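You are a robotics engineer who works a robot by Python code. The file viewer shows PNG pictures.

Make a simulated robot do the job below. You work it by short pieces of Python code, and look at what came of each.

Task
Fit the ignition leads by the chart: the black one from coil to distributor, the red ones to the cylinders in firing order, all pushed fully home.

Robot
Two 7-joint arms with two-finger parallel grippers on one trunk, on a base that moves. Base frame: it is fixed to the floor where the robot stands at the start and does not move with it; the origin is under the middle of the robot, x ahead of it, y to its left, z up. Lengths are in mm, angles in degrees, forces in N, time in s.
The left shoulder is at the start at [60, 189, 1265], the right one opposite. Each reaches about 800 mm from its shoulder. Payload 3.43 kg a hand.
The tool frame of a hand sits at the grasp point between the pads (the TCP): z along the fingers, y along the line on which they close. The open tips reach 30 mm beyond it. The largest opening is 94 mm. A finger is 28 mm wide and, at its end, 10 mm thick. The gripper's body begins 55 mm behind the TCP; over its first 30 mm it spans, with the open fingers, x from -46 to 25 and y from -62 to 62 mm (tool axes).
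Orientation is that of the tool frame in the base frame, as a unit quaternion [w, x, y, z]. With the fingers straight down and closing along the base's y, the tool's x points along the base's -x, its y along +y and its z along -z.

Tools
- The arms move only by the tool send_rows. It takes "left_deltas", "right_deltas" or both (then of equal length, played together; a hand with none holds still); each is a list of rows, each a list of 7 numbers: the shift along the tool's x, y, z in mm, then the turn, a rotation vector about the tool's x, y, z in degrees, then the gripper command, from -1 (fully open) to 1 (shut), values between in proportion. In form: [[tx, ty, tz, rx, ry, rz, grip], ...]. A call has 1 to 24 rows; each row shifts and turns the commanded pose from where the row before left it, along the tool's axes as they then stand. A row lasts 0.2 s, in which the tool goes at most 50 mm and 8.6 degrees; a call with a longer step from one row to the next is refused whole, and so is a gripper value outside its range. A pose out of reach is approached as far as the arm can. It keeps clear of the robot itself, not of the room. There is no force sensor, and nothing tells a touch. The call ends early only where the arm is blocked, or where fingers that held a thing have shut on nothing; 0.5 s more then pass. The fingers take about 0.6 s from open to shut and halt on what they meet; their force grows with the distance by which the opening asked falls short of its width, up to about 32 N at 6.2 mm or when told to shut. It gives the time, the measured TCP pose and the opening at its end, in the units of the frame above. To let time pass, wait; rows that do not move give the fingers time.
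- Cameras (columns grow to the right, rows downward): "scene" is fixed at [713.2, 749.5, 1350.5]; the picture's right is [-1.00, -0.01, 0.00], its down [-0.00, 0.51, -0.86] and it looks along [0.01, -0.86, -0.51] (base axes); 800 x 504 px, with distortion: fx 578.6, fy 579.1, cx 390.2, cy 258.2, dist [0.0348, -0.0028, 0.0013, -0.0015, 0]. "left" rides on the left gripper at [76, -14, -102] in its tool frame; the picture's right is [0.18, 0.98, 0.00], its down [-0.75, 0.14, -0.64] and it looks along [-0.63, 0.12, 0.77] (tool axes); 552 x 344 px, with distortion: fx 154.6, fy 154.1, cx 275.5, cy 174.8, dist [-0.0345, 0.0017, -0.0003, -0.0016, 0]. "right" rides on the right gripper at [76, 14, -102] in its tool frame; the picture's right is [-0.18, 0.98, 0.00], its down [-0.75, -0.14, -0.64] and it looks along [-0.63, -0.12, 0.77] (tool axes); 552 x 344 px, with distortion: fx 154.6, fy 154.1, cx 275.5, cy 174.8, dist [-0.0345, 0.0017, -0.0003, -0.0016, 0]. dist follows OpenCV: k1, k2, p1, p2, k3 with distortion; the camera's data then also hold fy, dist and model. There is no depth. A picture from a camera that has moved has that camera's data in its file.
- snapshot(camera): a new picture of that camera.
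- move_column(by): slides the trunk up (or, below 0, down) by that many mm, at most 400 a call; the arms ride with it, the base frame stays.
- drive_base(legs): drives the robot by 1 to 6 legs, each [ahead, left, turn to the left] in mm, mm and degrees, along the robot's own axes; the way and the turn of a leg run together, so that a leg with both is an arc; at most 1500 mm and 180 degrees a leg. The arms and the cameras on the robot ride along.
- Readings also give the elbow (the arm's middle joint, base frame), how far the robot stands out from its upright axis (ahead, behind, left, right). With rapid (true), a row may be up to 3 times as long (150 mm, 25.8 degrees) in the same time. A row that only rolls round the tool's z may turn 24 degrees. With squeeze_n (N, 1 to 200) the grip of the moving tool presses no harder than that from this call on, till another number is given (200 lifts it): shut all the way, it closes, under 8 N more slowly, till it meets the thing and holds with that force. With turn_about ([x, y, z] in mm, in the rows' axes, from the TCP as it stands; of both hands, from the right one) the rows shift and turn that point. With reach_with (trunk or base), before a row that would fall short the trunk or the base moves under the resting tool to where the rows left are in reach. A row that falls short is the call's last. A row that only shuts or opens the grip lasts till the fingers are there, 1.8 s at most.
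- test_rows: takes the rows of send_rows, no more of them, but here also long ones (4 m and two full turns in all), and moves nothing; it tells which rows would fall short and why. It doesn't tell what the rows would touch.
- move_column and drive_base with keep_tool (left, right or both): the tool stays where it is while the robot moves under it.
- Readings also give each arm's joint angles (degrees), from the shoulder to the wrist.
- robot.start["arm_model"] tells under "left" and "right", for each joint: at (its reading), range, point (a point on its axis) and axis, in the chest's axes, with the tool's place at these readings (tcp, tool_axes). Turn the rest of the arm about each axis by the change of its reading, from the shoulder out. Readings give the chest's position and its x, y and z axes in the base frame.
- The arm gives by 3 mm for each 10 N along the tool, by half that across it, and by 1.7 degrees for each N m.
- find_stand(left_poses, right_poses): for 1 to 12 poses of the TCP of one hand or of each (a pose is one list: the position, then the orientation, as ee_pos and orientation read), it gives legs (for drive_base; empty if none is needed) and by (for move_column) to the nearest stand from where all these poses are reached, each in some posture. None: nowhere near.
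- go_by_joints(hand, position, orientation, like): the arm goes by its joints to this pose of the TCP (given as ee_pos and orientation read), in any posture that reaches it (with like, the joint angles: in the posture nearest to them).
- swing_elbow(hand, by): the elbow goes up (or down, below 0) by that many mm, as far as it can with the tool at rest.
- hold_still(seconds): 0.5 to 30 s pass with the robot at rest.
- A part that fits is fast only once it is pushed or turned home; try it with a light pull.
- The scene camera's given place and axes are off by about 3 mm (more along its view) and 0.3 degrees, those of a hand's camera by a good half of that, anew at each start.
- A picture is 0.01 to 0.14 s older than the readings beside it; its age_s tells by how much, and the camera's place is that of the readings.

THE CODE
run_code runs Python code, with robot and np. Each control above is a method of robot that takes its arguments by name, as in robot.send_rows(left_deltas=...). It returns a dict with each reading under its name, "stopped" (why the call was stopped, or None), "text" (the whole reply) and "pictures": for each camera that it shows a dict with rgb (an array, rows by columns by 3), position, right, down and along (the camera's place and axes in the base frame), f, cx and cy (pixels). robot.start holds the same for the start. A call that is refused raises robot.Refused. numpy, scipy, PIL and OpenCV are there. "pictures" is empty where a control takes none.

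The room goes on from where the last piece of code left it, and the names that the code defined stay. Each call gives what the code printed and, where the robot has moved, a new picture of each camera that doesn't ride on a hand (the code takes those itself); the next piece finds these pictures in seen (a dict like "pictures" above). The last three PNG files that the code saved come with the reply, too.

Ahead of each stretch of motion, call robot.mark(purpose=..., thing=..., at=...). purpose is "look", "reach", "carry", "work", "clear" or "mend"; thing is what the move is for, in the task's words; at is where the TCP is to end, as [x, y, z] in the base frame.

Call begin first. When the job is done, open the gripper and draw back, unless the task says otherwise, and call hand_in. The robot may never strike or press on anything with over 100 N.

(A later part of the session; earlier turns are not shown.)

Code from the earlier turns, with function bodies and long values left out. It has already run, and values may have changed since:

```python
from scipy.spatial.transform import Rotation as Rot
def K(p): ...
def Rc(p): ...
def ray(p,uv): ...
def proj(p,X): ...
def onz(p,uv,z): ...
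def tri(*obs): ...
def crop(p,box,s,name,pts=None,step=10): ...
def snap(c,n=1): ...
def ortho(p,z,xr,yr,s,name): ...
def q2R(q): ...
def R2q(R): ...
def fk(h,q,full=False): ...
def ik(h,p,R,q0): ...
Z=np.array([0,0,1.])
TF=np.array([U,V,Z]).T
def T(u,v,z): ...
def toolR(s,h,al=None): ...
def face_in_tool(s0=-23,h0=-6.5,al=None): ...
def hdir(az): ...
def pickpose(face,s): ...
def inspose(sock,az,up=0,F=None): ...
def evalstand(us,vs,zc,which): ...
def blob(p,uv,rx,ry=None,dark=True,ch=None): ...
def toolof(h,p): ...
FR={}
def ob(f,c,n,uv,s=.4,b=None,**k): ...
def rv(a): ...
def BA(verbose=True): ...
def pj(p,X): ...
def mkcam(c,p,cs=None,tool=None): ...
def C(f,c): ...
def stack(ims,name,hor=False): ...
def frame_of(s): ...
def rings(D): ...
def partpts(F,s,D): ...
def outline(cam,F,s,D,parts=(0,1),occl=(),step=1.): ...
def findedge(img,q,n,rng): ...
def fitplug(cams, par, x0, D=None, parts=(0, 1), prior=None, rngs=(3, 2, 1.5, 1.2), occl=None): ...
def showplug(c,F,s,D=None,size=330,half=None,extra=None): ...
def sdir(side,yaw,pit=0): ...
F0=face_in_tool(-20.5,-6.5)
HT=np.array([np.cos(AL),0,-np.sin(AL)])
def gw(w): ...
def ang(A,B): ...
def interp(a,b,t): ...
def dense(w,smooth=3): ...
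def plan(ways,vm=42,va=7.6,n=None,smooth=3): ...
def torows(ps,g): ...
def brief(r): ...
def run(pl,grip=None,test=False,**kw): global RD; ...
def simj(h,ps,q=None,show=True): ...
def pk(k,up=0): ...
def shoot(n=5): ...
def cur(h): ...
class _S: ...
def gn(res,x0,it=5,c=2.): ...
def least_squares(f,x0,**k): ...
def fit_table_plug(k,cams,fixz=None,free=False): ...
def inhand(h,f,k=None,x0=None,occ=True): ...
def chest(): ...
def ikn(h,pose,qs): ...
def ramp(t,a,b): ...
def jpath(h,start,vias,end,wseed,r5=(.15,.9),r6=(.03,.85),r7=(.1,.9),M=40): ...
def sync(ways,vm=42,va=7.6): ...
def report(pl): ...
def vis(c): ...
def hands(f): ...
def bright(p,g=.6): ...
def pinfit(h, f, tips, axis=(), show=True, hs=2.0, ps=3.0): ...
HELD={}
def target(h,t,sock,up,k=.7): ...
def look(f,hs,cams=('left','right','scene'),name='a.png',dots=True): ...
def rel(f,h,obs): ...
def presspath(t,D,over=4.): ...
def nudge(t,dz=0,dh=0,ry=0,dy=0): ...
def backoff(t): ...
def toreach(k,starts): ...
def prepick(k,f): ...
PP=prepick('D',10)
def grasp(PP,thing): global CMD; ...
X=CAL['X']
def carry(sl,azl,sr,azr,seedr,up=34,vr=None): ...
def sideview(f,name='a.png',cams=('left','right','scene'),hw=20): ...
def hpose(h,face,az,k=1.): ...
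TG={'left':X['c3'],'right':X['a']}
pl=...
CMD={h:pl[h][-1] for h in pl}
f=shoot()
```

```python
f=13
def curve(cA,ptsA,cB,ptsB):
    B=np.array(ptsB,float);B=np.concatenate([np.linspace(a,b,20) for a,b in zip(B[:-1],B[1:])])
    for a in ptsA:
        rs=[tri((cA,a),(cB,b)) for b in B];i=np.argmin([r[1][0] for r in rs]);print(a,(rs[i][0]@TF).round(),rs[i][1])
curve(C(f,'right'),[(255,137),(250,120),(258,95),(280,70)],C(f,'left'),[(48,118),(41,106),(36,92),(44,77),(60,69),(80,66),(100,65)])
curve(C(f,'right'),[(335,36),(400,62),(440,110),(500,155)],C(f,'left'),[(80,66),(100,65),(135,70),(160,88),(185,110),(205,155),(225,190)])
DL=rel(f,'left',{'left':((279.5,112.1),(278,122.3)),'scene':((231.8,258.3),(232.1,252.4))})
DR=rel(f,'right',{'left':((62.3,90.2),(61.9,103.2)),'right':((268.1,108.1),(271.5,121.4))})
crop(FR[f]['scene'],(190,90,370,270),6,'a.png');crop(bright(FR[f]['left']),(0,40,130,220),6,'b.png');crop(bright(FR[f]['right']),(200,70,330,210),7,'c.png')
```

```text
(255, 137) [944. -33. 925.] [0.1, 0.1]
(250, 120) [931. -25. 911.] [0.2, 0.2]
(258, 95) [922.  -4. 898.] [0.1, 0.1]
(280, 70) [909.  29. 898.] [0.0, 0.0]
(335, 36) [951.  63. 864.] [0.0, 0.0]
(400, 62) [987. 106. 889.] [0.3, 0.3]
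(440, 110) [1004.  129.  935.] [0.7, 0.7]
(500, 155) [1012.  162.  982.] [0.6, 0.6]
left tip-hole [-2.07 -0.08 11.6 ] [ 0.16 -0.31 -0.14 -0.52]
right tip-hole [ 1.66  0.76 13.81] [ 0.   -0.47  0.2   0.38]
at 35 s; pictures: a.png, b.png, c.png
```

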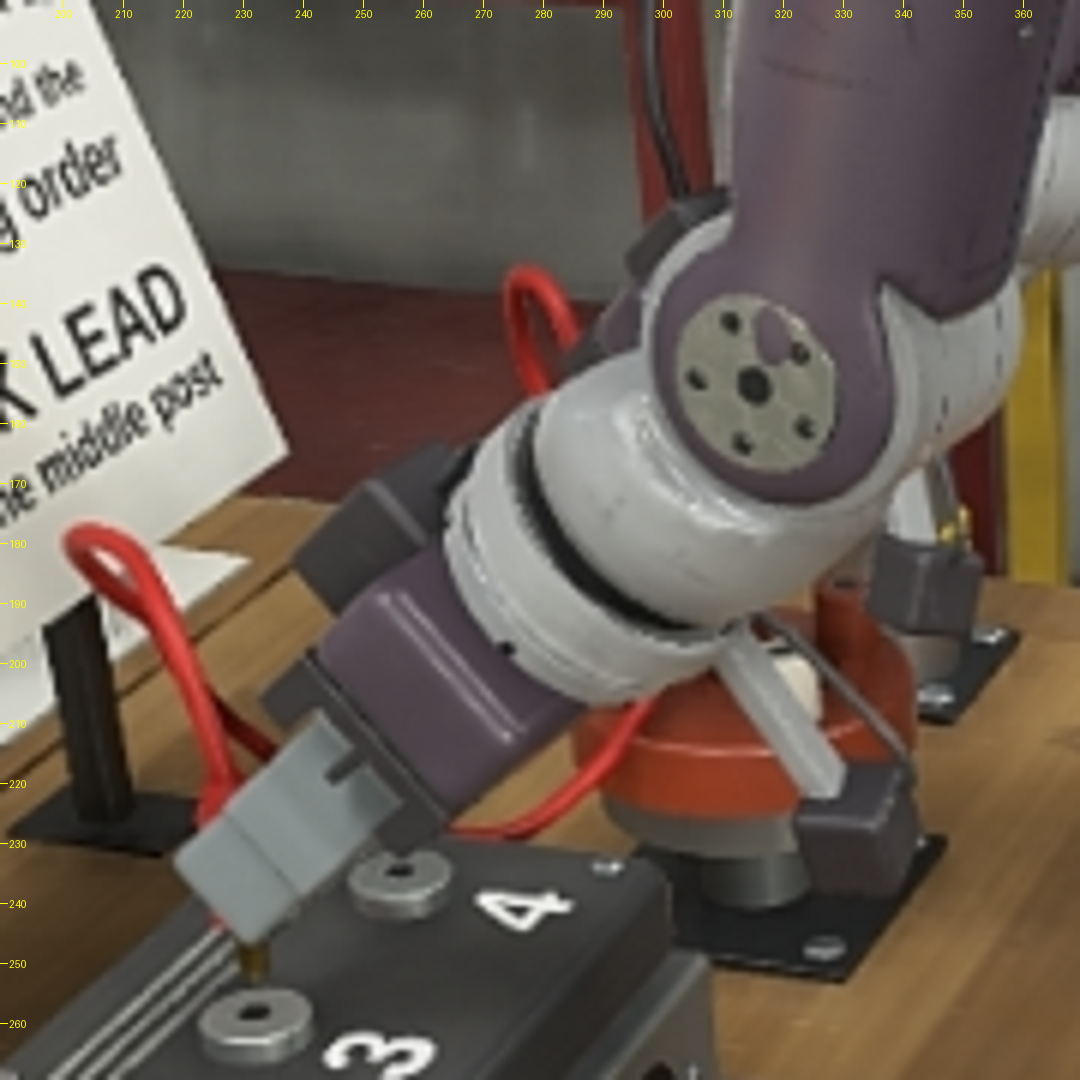

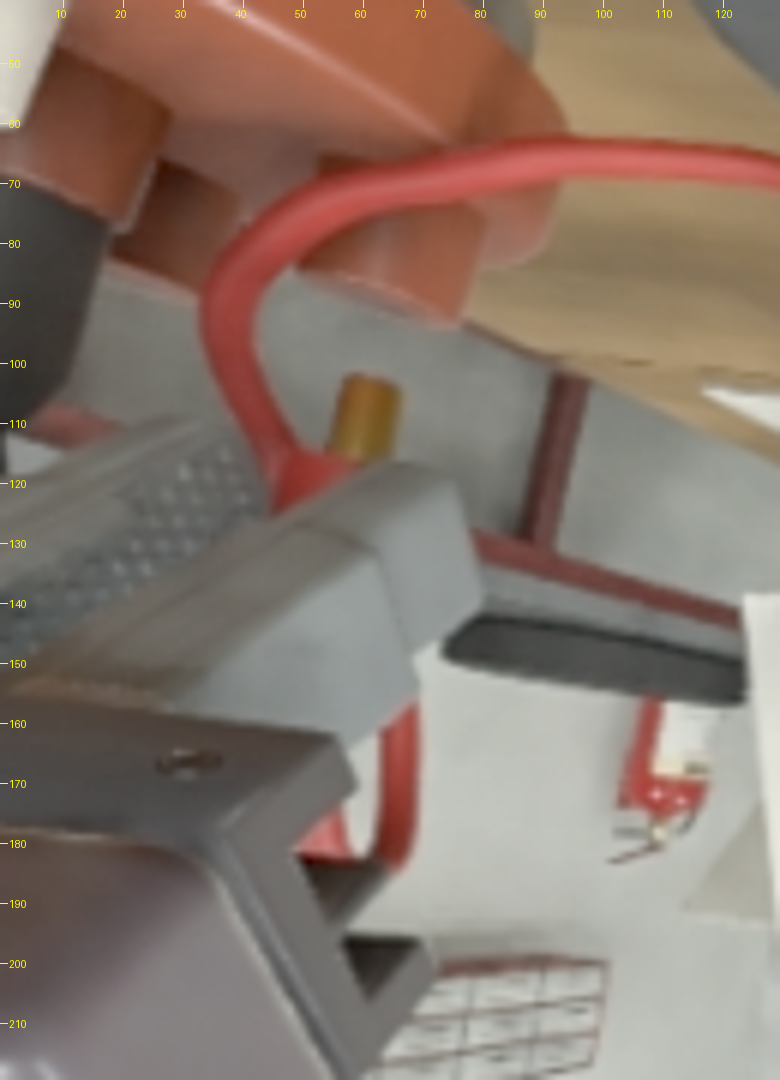

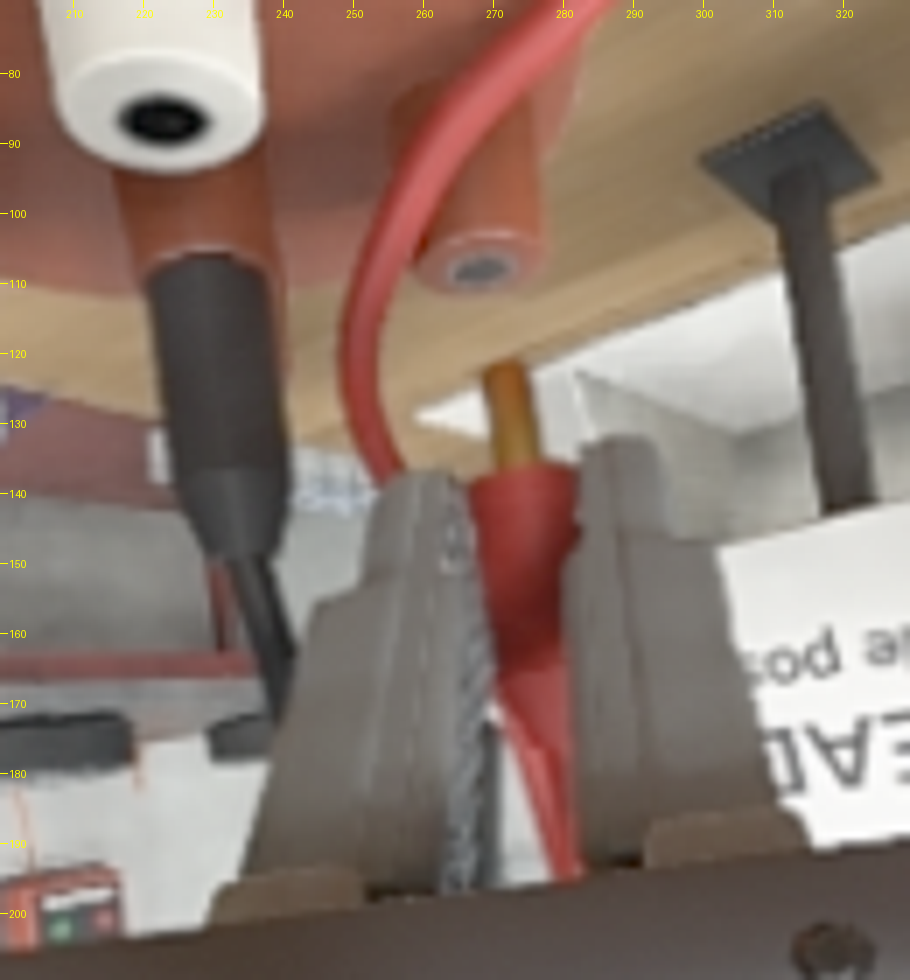

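```python
def enter(Ds,thing,depth=6):
    global CMD
    pl={};z0={h:cur(h)[0] for h in Ds}
    for h,D in Ds.items():
        p,R=CMD[h];a=p-np.array([D[0],D[1],0]);d=D[2]
        pl[h]=[(p,R),(a-Z*d*.45,R),(a-Z*(d-1),R),(a-Z*(d+2.5),R),(a-Z*(d+depth),R)]
    robot.mark(purpose='work',thing=thing,at=pl[list(Ds)[-1]][-1][0].tolist())
    run(pl);CMD.update({h:pl[h][-1] for h in pl})
    for h in Ds: print(h,'moved',(cur(h)[0]-z0[h])@TF,'asked',(pl[h][-1][0]-pl[h][0][0])@TF)
enter({'left':DL,'right':DR},'red lead for cylinder 3')
f=shoot();look(f,TG)
```

```text
t 36.2 stopped None
  left [906.62 239.98 949.3 ] 15.0 [-0.7, 26.1, 74.0, 65.3, -5.9, -32.7, 1.3]
  right [915.77   6.83 944.6 ] 15.7 [-30.4, 59.6, 20.8, 86.0, 69.7, -43.4, -16.5]
  err left [-1.14  0.94  1.48] 0.35
  err right [-0.13  2.03  1.9 ] 0.44
left moved [  2.65   1.47 -14.52] asked [  2.07   0.08 -17.6 ]
right moved [ -3.63   0.79 -18.82] asked [ -1.66  -0.76 -19.81]
frame 14
left tip-sock [ 0.82  1.16 -3.18] face-sock [ 0.85  1.08 13.82]
    left [[276.3, 124.2], [277.7, 121.9], [275.6, 137.8]]
    right [[1011584.7, -425674.2], [1026813.4, -446225.9], [1088091.9, -374451.9]]
    scene [[231.9, 258.2], [231.3, 260.1], [229.8, 250.6]]
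right tip-sock [-1.58  1.59 -4.89] face-sock [-1.65  1.49 12.11]
    left [[53.6, 100.0], [54.0, 95.4], [50.3, 110.1]]
    right [[272.1, 126.4], [271.7, 121.1], [274.1, 137.6]]
    scene [[293.3, 194.8], [293.9, 197.4], [293.2, 189.2]]
at 36 s; pictures: scene, a.png
```

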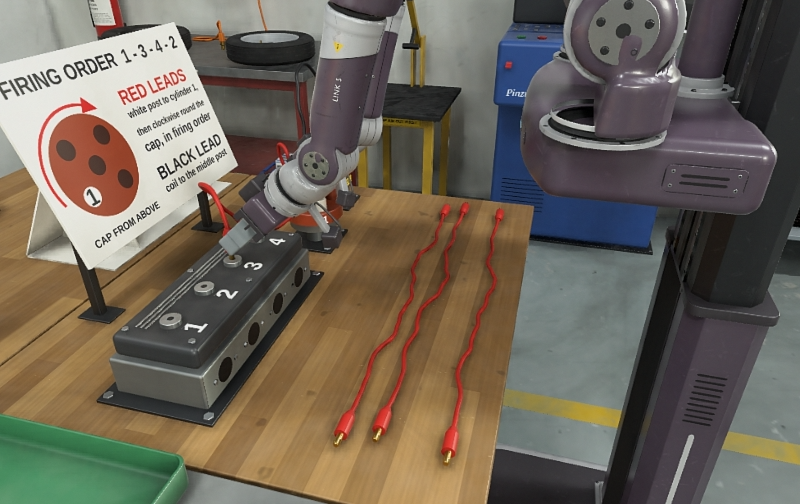

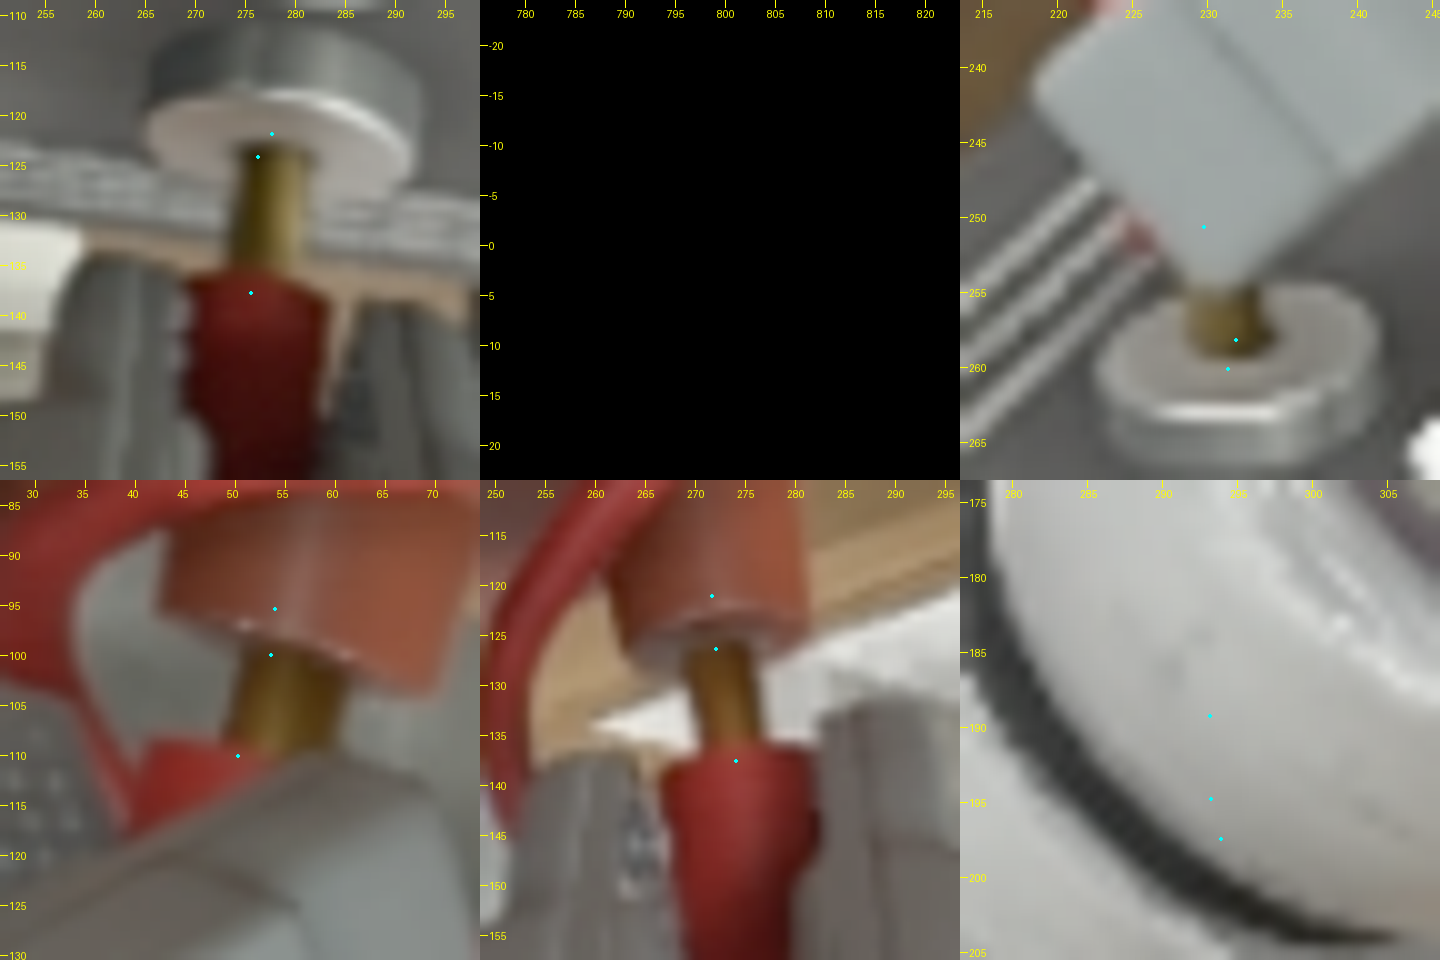

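```python
z0={h:cur(h)[0] for h in CMD}
pl={'left':[CMD['left'],nudge(CMD['left'],0,1.3,0,.3),nudge(CMD['left'],-3,1.2,0,.3)],'right':[CMD['right'],nudge(CMD['right'],-1),nudge(CMD['right'],-3)]}
robot.mark(purpose='work',thing='red lead for cylinder 3',at=pl['right'][-1][0].tolist())
run(pl);CMD={h:pl[h][-1] for h in pl}
for h in CMD: print(h,(cur(h)[0]-z0[h])@TF)
f=shoot();look(f,TG)
```

```text
t 37.1 stopped None
  left [907.1  239.38 945.3 ] 15.0 [-0.7, 26.9, 74.1, 64.8, -5.6, -33.1, 1.4]
  right [914.19   6.92 942.3 ] 15.7 [-30.4, 60.1, 20.9, 85.6, 69.6, -43.3, -16.3]
  err left [-1.21 -0.93 -1.1 ] 0.17
  err right [0.12 1.22 1.19] 0.45
left [-1.24 -1.46 -5.58]
right [ 0.25 -0.82 -3.7 ]
frame 15
left tip-sock [-0.41 -0.32 -8.75] face-sock [-0.38 -0.36  8.25]
    left [[277.0, 130.1], [277.7, 121.9], [275.6, 137.8]]
    right [[1044015.0, -417202.6], [1052902.7, -470353.6], [1168392.0, -415442.1]]
    scene [[231.9, 258.2], [233.1, 262.9], [231.5, 253.4]]
right tip-sock [-1.49  0.86 -8.69] face-sock [-1.49  0.75  8.31]
    left [[54.1, 104.7], [54.8, 96.7], [51.2, 111.4]]
    right [[273.1, 129.9], [271.7, 121.1], [274.1, 137.6]]
    scene [[293.3, 194.8], [294.2, 199.1], [293.4, 191.0]]
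at 37 s; pictures: scene, a.png
```

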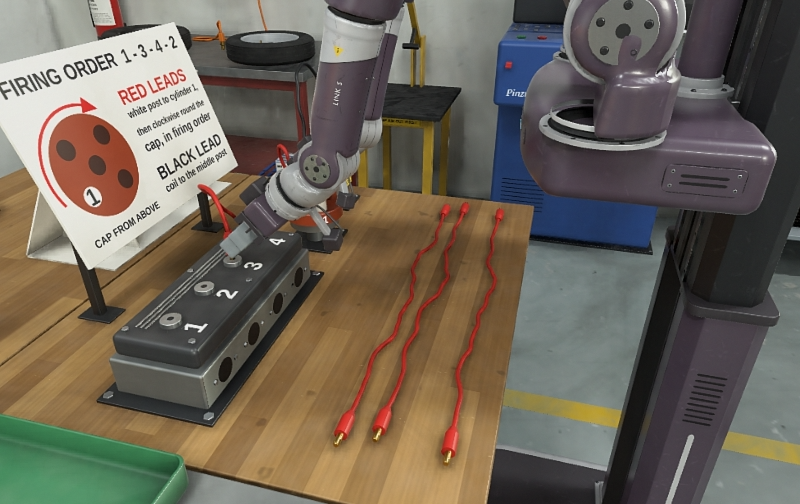

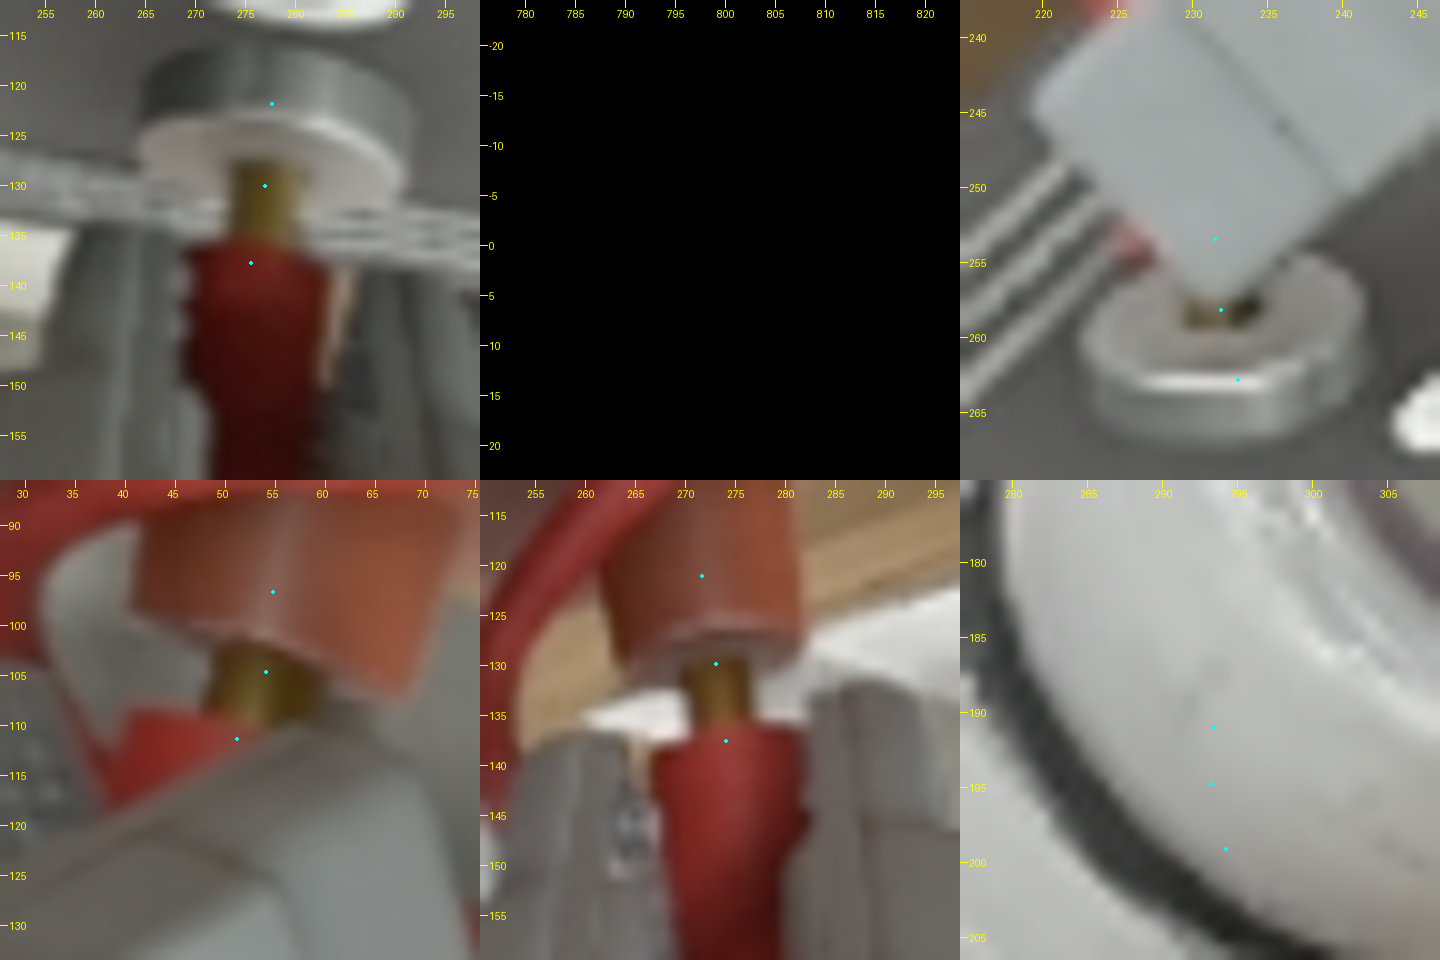

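```python
def home(hs,thing,depth,over=8.5):
    global SEAT
    SEAT={h:nudge(CMD[h],-(17.4-depth)) for h in hs}
    pl={h:[CMD[h],interp(CMD[h],SEAT[h],.5),nudge(SEAT[h],0,-.5,.4),nudge(SEAT[h],-over/2,-1.2,1.),nudge(SEAT[h],-over,-1.7,1.3)] for h in hs}
    robot.mark(purpose='work',thing=thing,at=SEAT[list(hs)[-1]][0].tolist())
    run(pl);CMD.update({h:pl[h][-1] for h in pl})
def tug(hs,thing):
    pl={h:[CMD[h],nudge(SEAT[h],-2),nudge(SEAT[h],1.9)] for h in hs}
    robot.mark(purpose='work',thing=thing,at=SEAT[list(hs)[-1]][0].tolist())
    run(pl);CMD.update({h:pl[h][-1] for h in pl})
home(TG,'red lead for cylinder 3',9)
f=shoot();look(f,TG,dots=False)
```

```text
t 38.1 stopped None
  left [905.75 240.15 935.6 ] 15.0 [-0.8, 30.2, 73.3, 62.5, -5.3, -32.8, 1.1]
  right [915.99   6.79 931.9 ] 15.7 [-30.2, 62.4, 20.5, 83.5, 69.9, -43.1, -16.8]
  err left [-2.68 -1.46  4.01] 0.85
  err right [-2.08  2.89  8.29] 1.24
frame 16
left tip-sock [  0.38  -0.95 -20.11] face-sock [ 0.53 -1.05 -3.11]
    left [[276.3, 140.8], [277.7, 121.9], [275.6, 137.8]]
    right [[1601138.7, -561928.1], [856444.2, -394141.3], [877907.3, -323250.6]]
    scene [[231.9, 258.2], [233.8, 268.9], [232.3, 259.6]]
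right tip-sock [ -1.43   1.23 -17.84] face-sock [-1.44  1.12 -0.84]
    left [[51.5, 115.3], [54.6, 99.3], [50.9, 114.1]]
    right [[274.1, 138.9], [271.7, 121.1], [274.1, 137.6]]
    scene [[293.3, 194.8], [294.5, 203.6], [293.8, 195.5]]
at 38 s; pictures: scene, a.png
```

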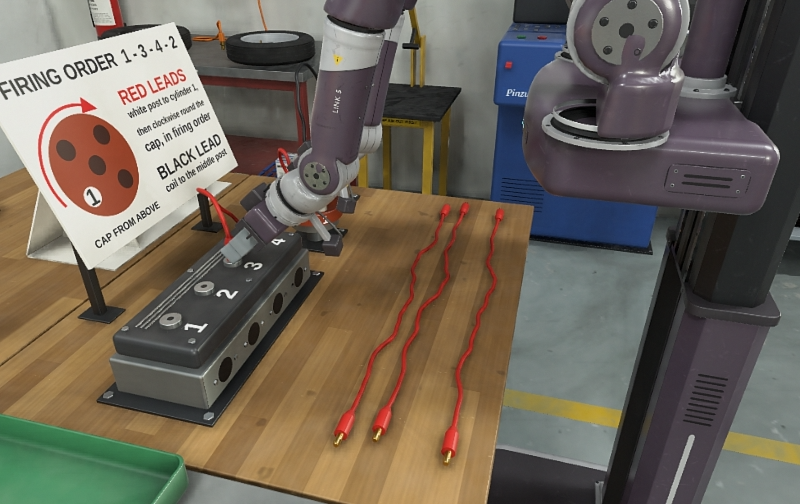

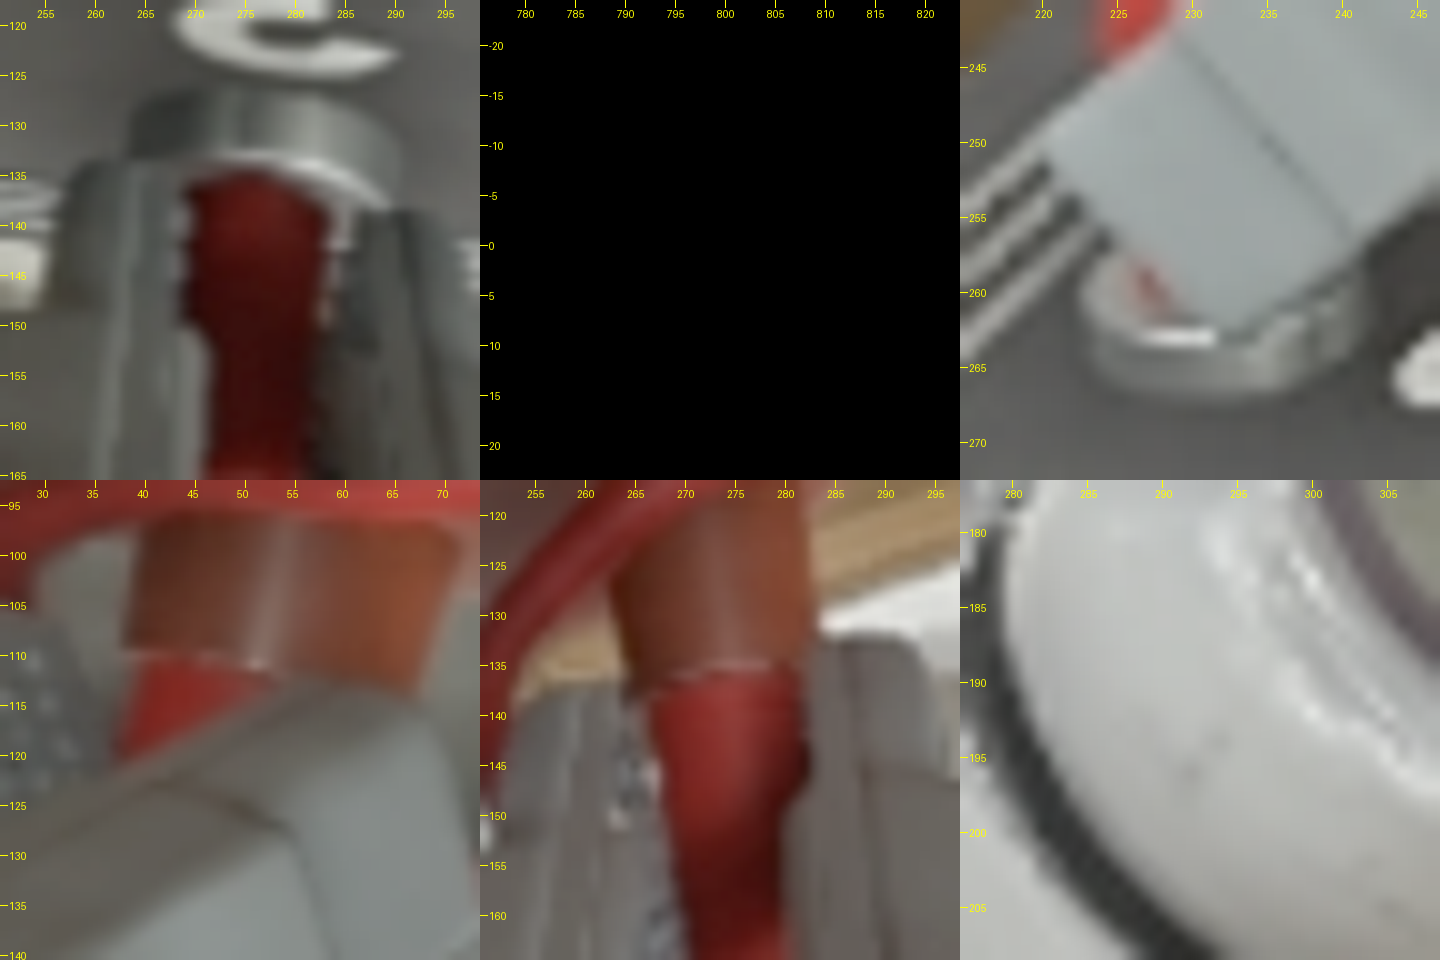

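```python
tug(TG,'red lead for cylinder 3')
f=shoot();look(f,TG,dots=False)
def backoff(h): t=SEAT[h];return [CMD[h],t,t,nudge(t,8,12),nudge(t,24,40)]
def toreach(k,starts):
    ways={}
    for h in starts:
        t=starts[h];f0=t[0]+t[1]@F0;hh=t[1]@HT;hh[2]=0;e=pk(k+h[0].upper(),35);f1=e[0]+e[1]@F0
        v1=f0+hh*45+Z*14;a=v1@TF;b=f1@TF
        ways[h]=jpath(h,t,[(.1,v1),(.45,T(min(790,(a[0]+b[0])/2),a[1]+(b[1]-a[1])*.45,950)),(.85,T(b[0]+3,b[1]-(b[1]-a[1])*.03,885))],e,[-85,47,0],r5=(.1,.8) if h=='left' else (.08,.7),r6=(.15,.95) if h=='left' else (.3,.95),r7=(.1,.9))
    return sync(ways)
bo={h:backoff(h) for h in CMD}
pl=toreach('C',{h:bo[h][-1] for h in bo});report(pl)
full={h:bo[h]+pl[h][1:] for h in pl};run({h:[v[0]]+v[4:] for h,v in full.items()},test=True)
simj('right',full['right'])
```

```text
t 38.8 stopped None
  left [905.89 240.4  935.7 ] 15.0 [-0.6, 28.7, 73.8, 63.8, -5.8, -33.2, 1.5]
  right [916.04   6.6  932.  ] 15.7 [-30.3, 61.0, 21.2, 84.8, 69.0, -43.3, -15.6]
  err left [ 0.04 -2.49 -3.69] 0.6
  err right [ 0.17  1.13 -0.8 ] 0.57
frame 17
left tip-sock [  0.45  -1.95 -18.04] face-sock [ 0.61 -1.99 -1.04]
    left [[277.4, 138.9], [277.7, 121.9], [275.6, 137.8]]
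    right [[1302692.5, -464700.9], [511270.5, -232716.7], [543276.3, -197362.6]]
    scene [[231.9, 258.2], [233.9, 267.4], [232.3, 258.1]]
right tip-sock [ -1.6    0.85 -17.27] face-sock [-1.55  0.7  -0.27]
    left [[53.2, 113.0], [55.8, 97.4], [52.0, 112.1]]
    right [[274.4, 138.3], [271.7, 121.1], [274.1, 137.6]]
    scene [[293.3, 194.8], [294.7, 203.2], [293.9, 195.1]]
left [ -0.  19.  77.  76.  -5. -39.   1.] [  1.  38.  79.  64. -92.  46.   2.] 0.01
right [-35.  55.  24.  91.  72. -45. -13.] [-16.  61.  37.  95. -86.  43.  19.] 0.01
l face[893. 242. 929.] pin[ 0.1 -0.  -1. ] cam[739. 242. 975.] | r face[904.  12. 926.] pin[ 0.1 -0.  -1. ] cam[774.  96. 965.] | back 229 wr 162
l face[875. 243. 936.] pin[ 0. -0. -1.] cam[722. 243. 985.] | r face[888.  23. 932.] pin[ 0.1 -0.1 -1. ] cam[755. 103. 972.] | back 218 wr 155
l face[848. 246. 944.] pin[ 0. -0. -1.] cam[697. 245. 998.] | r face[863.  33. 940.] pin[ 0.  -0.1 -1. ] cam[725. 100. 982.] | back 211 wr 157
l face[834. 251. 945.] pin[-0.  0. -1.] cam[ 684.  253. 1002.] | r face[850.  29. 942.] pin[ 0.  -0.1 -1. ] cam[706.  82. 987.] | back 218 wr 181
l face[822. 260. 946.] pin[-0.1  0.  -1. ] cam[ 675.  265. 1010.] | r face[837.  19. 944.] pin[-0.  -0.1 -1. ] cam[690.  56. 995.] | back 235 wr 216
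l face[811. 272. 948.] pin[-0.1  0.  -1. ] cam[ 667.  281. 1018.] | r face[824.   3. 946.] pin[-0.  -0.2 -1. ] cam[ 677.   24. 1004.] | back 261 wr 262
l face[799. 288. 949.] pin[-0.2  0.1 -1. ] cam[ 660.  301. 1028.] | r face[811. -19. 948.] pin[-0.1 -0.1 -1. ] cam[ 666.  -15. 1015.] | back 298 wr 320
l face[788. 305. 949.] pin[-0.2  0.1 -1. ] cam[ 656.  323. 1038.] | r face[798. -43. 949.] pin[-0.2 -0.1 -1. ] cam[ 660.  -53. 1029.] | back 338 wr 379
l face[778. 320. 950.] pin[-0.3  0.2 -0.9] cam[ 653.  343. 1048.] | r face[786. -64. 950.] pin[-0.2 -0.1 -1. ] cam[ 657.  -88. 1040.] | back 373 wr 429
l face[769. 332. 950.] pin[-0.3  0.3 -0.9] cam[ 653.  359. 1058.] | r face[777. -80. 950.] pin[-0.3 -0.1 -1. ] cam[ 655. -117. 1048.] | back 397 wr 461
l face[761. 342. 949.] pin[-0.3  0.4 -0.9] cam[ 654.  370. 1065.] | r face[767. -94. 949.] pin[-0.3 -0.1 -0.9] cam[ 656. -141. 1054.] | back 416 wr 480
l face[752. 352. 948.] pin[-0.3  0.5 -0.8] cam[ 655.  380. 1071.] | r face[ 759. -107.  948.] pin[-0.4 -0.2 -0.9] cam[ 658. -161. 1059.] | back 433 wr 490
l face[745. 362. 945.] pin[-0.3  0.6 -0.8] cam[ 656.  388. 1075.] | r face[ 750. -119.  945.] pin[-0.4 -0.3 -0.9] cam[ 660. -178. 1063.] | back 448 wr 493
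l face[738. 371. 941.] pin[-0.3  0.6 -0.7] cam[ 657.  394. 1078.] | r face[ 742. -131.  941.] pin[-0.4 -0.4 -0.8] cam[ 664. -191. 1067.] | back 463 wr 491
l face[731. 379. 938.] pin[-0.3  0.7 -0.6] cam[ 659.  399. 1079.] | r face[ 735. -142.  938.] pin[-0.4 -0.5 -0.8] cam[ 667. -200. 1070.] | back 477 wr 485
l face[725. 388. 933.] pin[-0.3  0.8 -0.6] cam[ 660.  403. 1079.] | r face[ 728. -154.  933.] pin[-0.3 -0.6 -0.7] cam[ 671. -208. 1072.] | back 491 wr 476
l face[718. 396. 928.] pin[-0.3  0.8 -0.5] cam[ 662.  406. 1078.] | r face[ 721. -165.  928.] pin[-0.3 -0.7 -0.7] cam[ 674. -213. 1073.] | back 505 wr 464
l face[712. 404. 923.] pin[-0.3  0.9 -0.5] cam[ 663.  408. 1075.] | r face[ 713. -176.  923.] pin[-0.3 -0.7 -0.6] cam[ 676. -216. 1073.] | back 520 wr 451
l face[705. 413. 916.] pin[-0.2  0.9 -0.4] cam[ 665.  410. 1071.] | r face[ 706. -187.  916.] pin[-0.2 -0.8 -0.5] cam[ 677. -216. 1071.] | back 536 wr 434
l face[698. 423. 907.] pin[-0.2  0.9 -0.3] cam[ 666.  410. 1064.] | r face[ 698. -200.  907.] pin[-0.2 -0.9 -0.4] cam[ 676. -212. 1065.] | back 554 wr 413
l face[692. 431. 898.] pin[-0.1  1.  -0.2] cam[ 668.  408. 1054.] | r face[ 692. -211.  898.] pin[-0.2 -0.9 -0.3] cam[ 675. -205. 1057.] | back 570 wr 390
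l face[689. 437. 888.] pin[-0.1  1.  -0.1] cam[ 669.  403. 1043.] | r face[ 688. -218.  888.] pin[-0.2 -1.  -0.2] cam[ 674. -196. 1046.] | back 581 wr 364
l face[687. 440. 877.] pin[-0.   1.  -0.1] cam[ 670.  396. 1030.] | r face[ 686. -222.  877.] pin[-0.1 -1.  -0.1] cam[ 673. -184. 1031.] | back 587 wr 336
l face[685. 443. 861.] pin[-0.  1. -0.] cam[ 672.  390. 1011.] | r face[ 685. -226.  861.] pin[-0. -1. -0.] cam[ 672. -174. 1011.] | back 593 wr 313
l face[685. 444. 843.] pin[-0.  1.  0.] cam[672. 390. 993.] | r face[ 684. -228.  843.] pin[-0. -1.  0.] cam[ 672. -174.  993.] | back 596 wr 312
25 every row is in reach
right [915.   6. 932.] [-30.  62.  21.  84.  69. -44. -16.] 0.0
right [915.   6. 932.] [-30.  62.  21.  84.  69. -44. -16.] 0.0
right [904.  11. 940.] [-32.  60.  22.  87.  70. -44. -15.] 0.0
right [880.  25. 956.] [-35.  55.  23.  91.  72. -45. -13.] 0.0
right [864.  35. 962.] [-38.  52.  26.  93.  73. -45. -14.] 0.0
right [839.  44. 970.] [-40.  48.  28.  98.  70. -45. -14.] 0.0
right [825.  38. 973.] [-40.  45.  30. 102.  62. -45. -13.] 0.0
right [813.  26. 976.] [-38.  41.  33. 106.  52. -45. -12.] 0.0
right [802.   8. 979.] [-33.  36.  36. 111.  40. -44. -10.] 0.0
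right [790. -17. 982.] [-25.  32.  38. 116.  24. -44.  -8.] 0.0
right [780. -44. 985.] [-15.  29.  38. 119.   7. -40.  -5.] 0.0
right [772. -69. 987.] [ -5.  28.  36. 121.  -9. -35.  -2.] 0.0
right [765. -86. 988.] [  1.  29.  33. 123. -23. -30.   0.] 0.0
right [ 758. -100.  988.] [  5.  30.  29. 123. -34. -25.   2.] 0.0
right [ 752. -113.  987.] [  8.  32.  26. 124. -43. -20.   2.] 0.0
right [ 746. -123.  985.] [  9.  33.  23. 124. -49. -16.   1.] 0.0
right [ 740. -133.  982.] [  9.  34.  21. 124. -54. -11.  -0.] 0.0
right [ 734. -142.  978.] [  8.  35.  21. 123. -56.  -7.  -3.] 0.0
right [ 728. -150.  974.] [  7.  33.  26. 119. -58.  -2.  -6.] 0.0
right [ 722. -158.  968.] [  5.  30.  32. 115. -61.   4.  -7.] 0.1
right [ 716. -166.  962.] [  4.  28.  38. 111. -66.   9.  -5.] 0.0
right [ 709. -173.  954.] [  1.  27.  43. 107. -71.  14.  -3.] 0.0
right [ 702. -182.  944.] [ -1.  29.  47. 103. -74.  20.   1.] 0.0
right [ 696. -189.  932.] [ -5.  32.  50.  99. -76.  27.   5.] 0.0
right [ 692. -192.  919.] [ -8.  36.  52.  95. -78.  33.   8.] 0.0
right [ 689. -193.  905.] [-12.  41.  53.  91. -80.  38.  10.] 0.0
right [ 685. -194.  885.] [-16.  48.  54.  86. -81.  43.  12.] 0.0
right [ 685. -195.  867.] [-16.  52.  54.  83. -81.  44.  12.] 0.0
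at 39 s; pictures: scene, a.png
```

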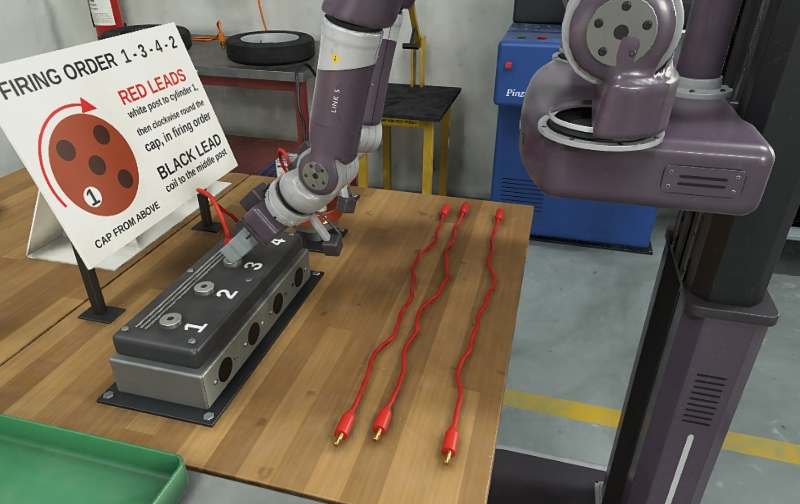

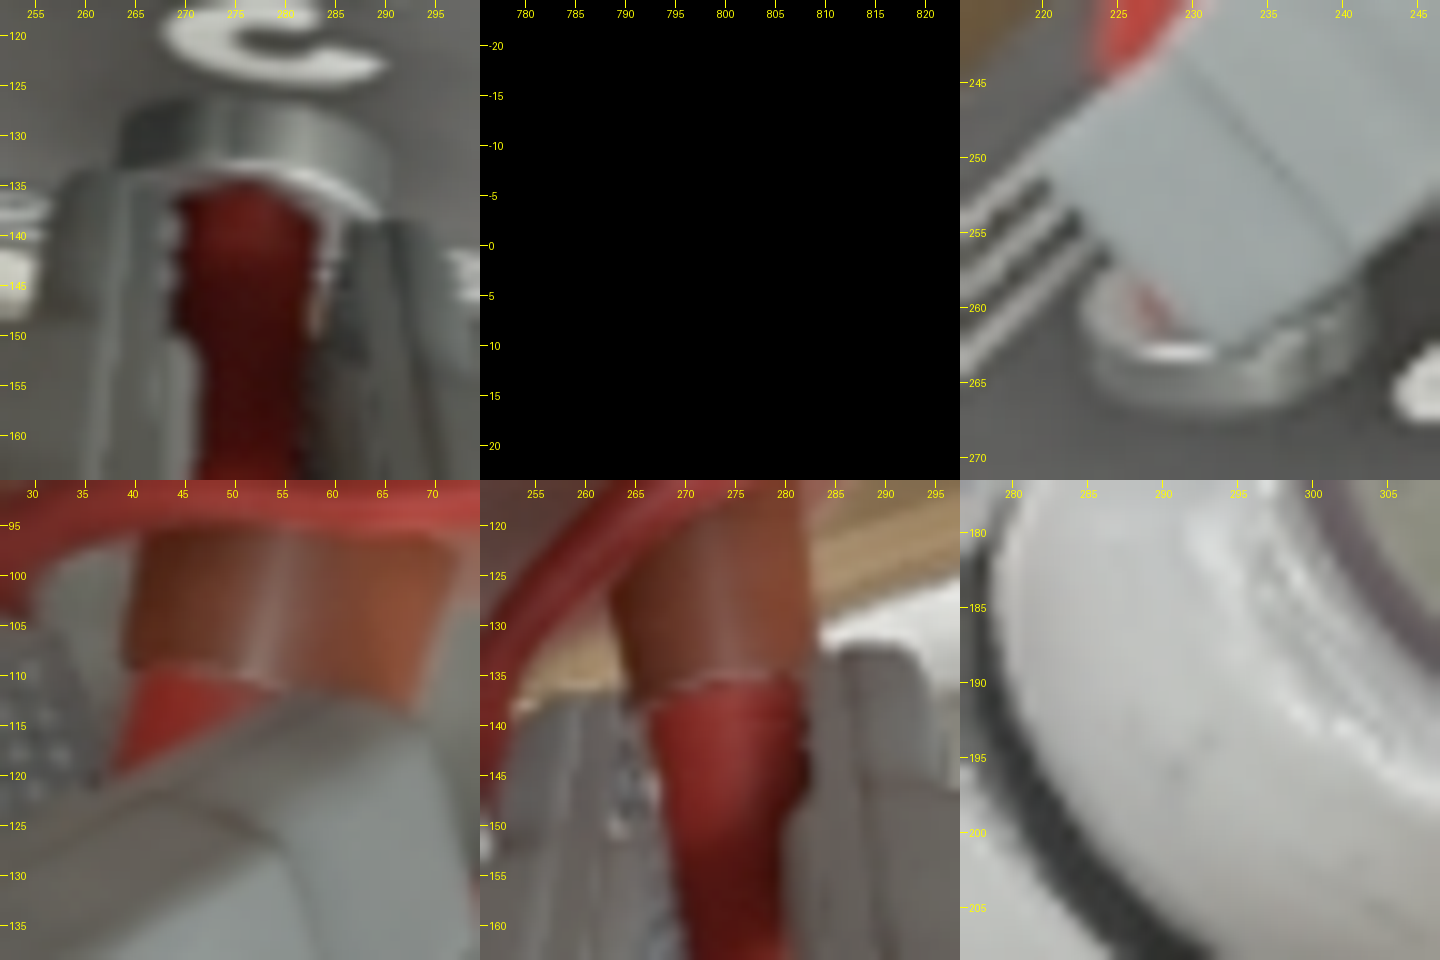

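```python
def leave_and_reach(bo,pl,old,new,k):
    global PP
    robot.mark(purpose='clear',thing=old,at=bo['right'][-1][0].tolist())
    r=run(bo,{'left':gw(25),'right':gw(25)})
    f=shoot(3)
    stack([crop(FR[f]['left'],(0,0,552,230),2,None,step=20),crop(FR[f]['right'],(0,0,552,230),2,None,step=20)],'b.png');look(f,TG,dots=False,name='c.png')
    if r['stopped']: return
    robot.mark(purpose='reach',thing=new,at=pl['right'][-1][0].tolist())
    run(pl,{'left':gw(32),'right':gw(32)})
    f=shoot();PP=prepick(k,f)
leave_and_reach(bo,pl,'red lead for cylinder 3','red lead for cylinder 4','C')
```

```text
t 40.8 stopped None
  left [865.03 243.35 959.3 ] 25.4 [0.0, 17.2, 78.9, 74.7, -5.9, -38.0, 0.7]
  right [879.7   23.66 955.9 ] 24.7 [-35.4, 55.1, 23.1, 91.3, 72.2, -45.4, -13.2]
  err left [-1.68 -0.58 -0.99] 0.4
  err right [ 0.01  0.09 -0.32] 0.26
frame 18
left tip-sock [-40.88   3.5    6.89] face-sock [-40.8    3.44  23.89]
    left [[274.1, 128.8], [277.7, 121.9], [275.6, 137.8]]
    right [[862.7, -96.3], [150827.6, -68249.9], [153696.8, -54498.1]]
    scene [[231.9, 258.2], [254.5, 258.8], [253.1, 249.1]]
right tip-sock [-37.01  18.26   5.42] face-sock [-36.98  18.23  22.42]
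    left [[94.3, 108.4], [72.9, 99.6], [69.6, 114.0]]
    right [[276.7, 127.9], [271.7, 121.1], [274.1, 137.6]]
    scene [[293.3, 194.8], [307.4, 198.0], [306.7, 189.6]]
t 46.7 stopped None
  left [684.68 409.73 868.1 ] 32.5 [1.6, 35.3, 83.4, 61.3, -91.2, 46.0, -0.3]
  right [ 687.67 -194.99  867.5 ] 31.6 [-16.2, 52.5, 51.3, 84.8, -80.9, 43.9, 12.0]
  err left [-2.35  0.03  2.01] 0.5
  err right [ 1.99 -0.77  1.18] 0.08
frame 19
before [684.78 443.94 807.8    0.6 ]
CL [684.09 445.89 807.8    0.43  -0.  ] [0.15 0.24 0.01 0.46 0.05] 0.9
move [  1.61   1.92 -37.01]
before [ 684.   -227.6   807.8    -1.43]
CR [ 682.62 -229.6   807.8     0.35   -0.  ] [0.19 0.3  0.01 0.53 0.05] 0.51
move [ -3.88  -1.22 -36.18]
at 47 s; pictures: scene, b.png, c.png, a.png
```

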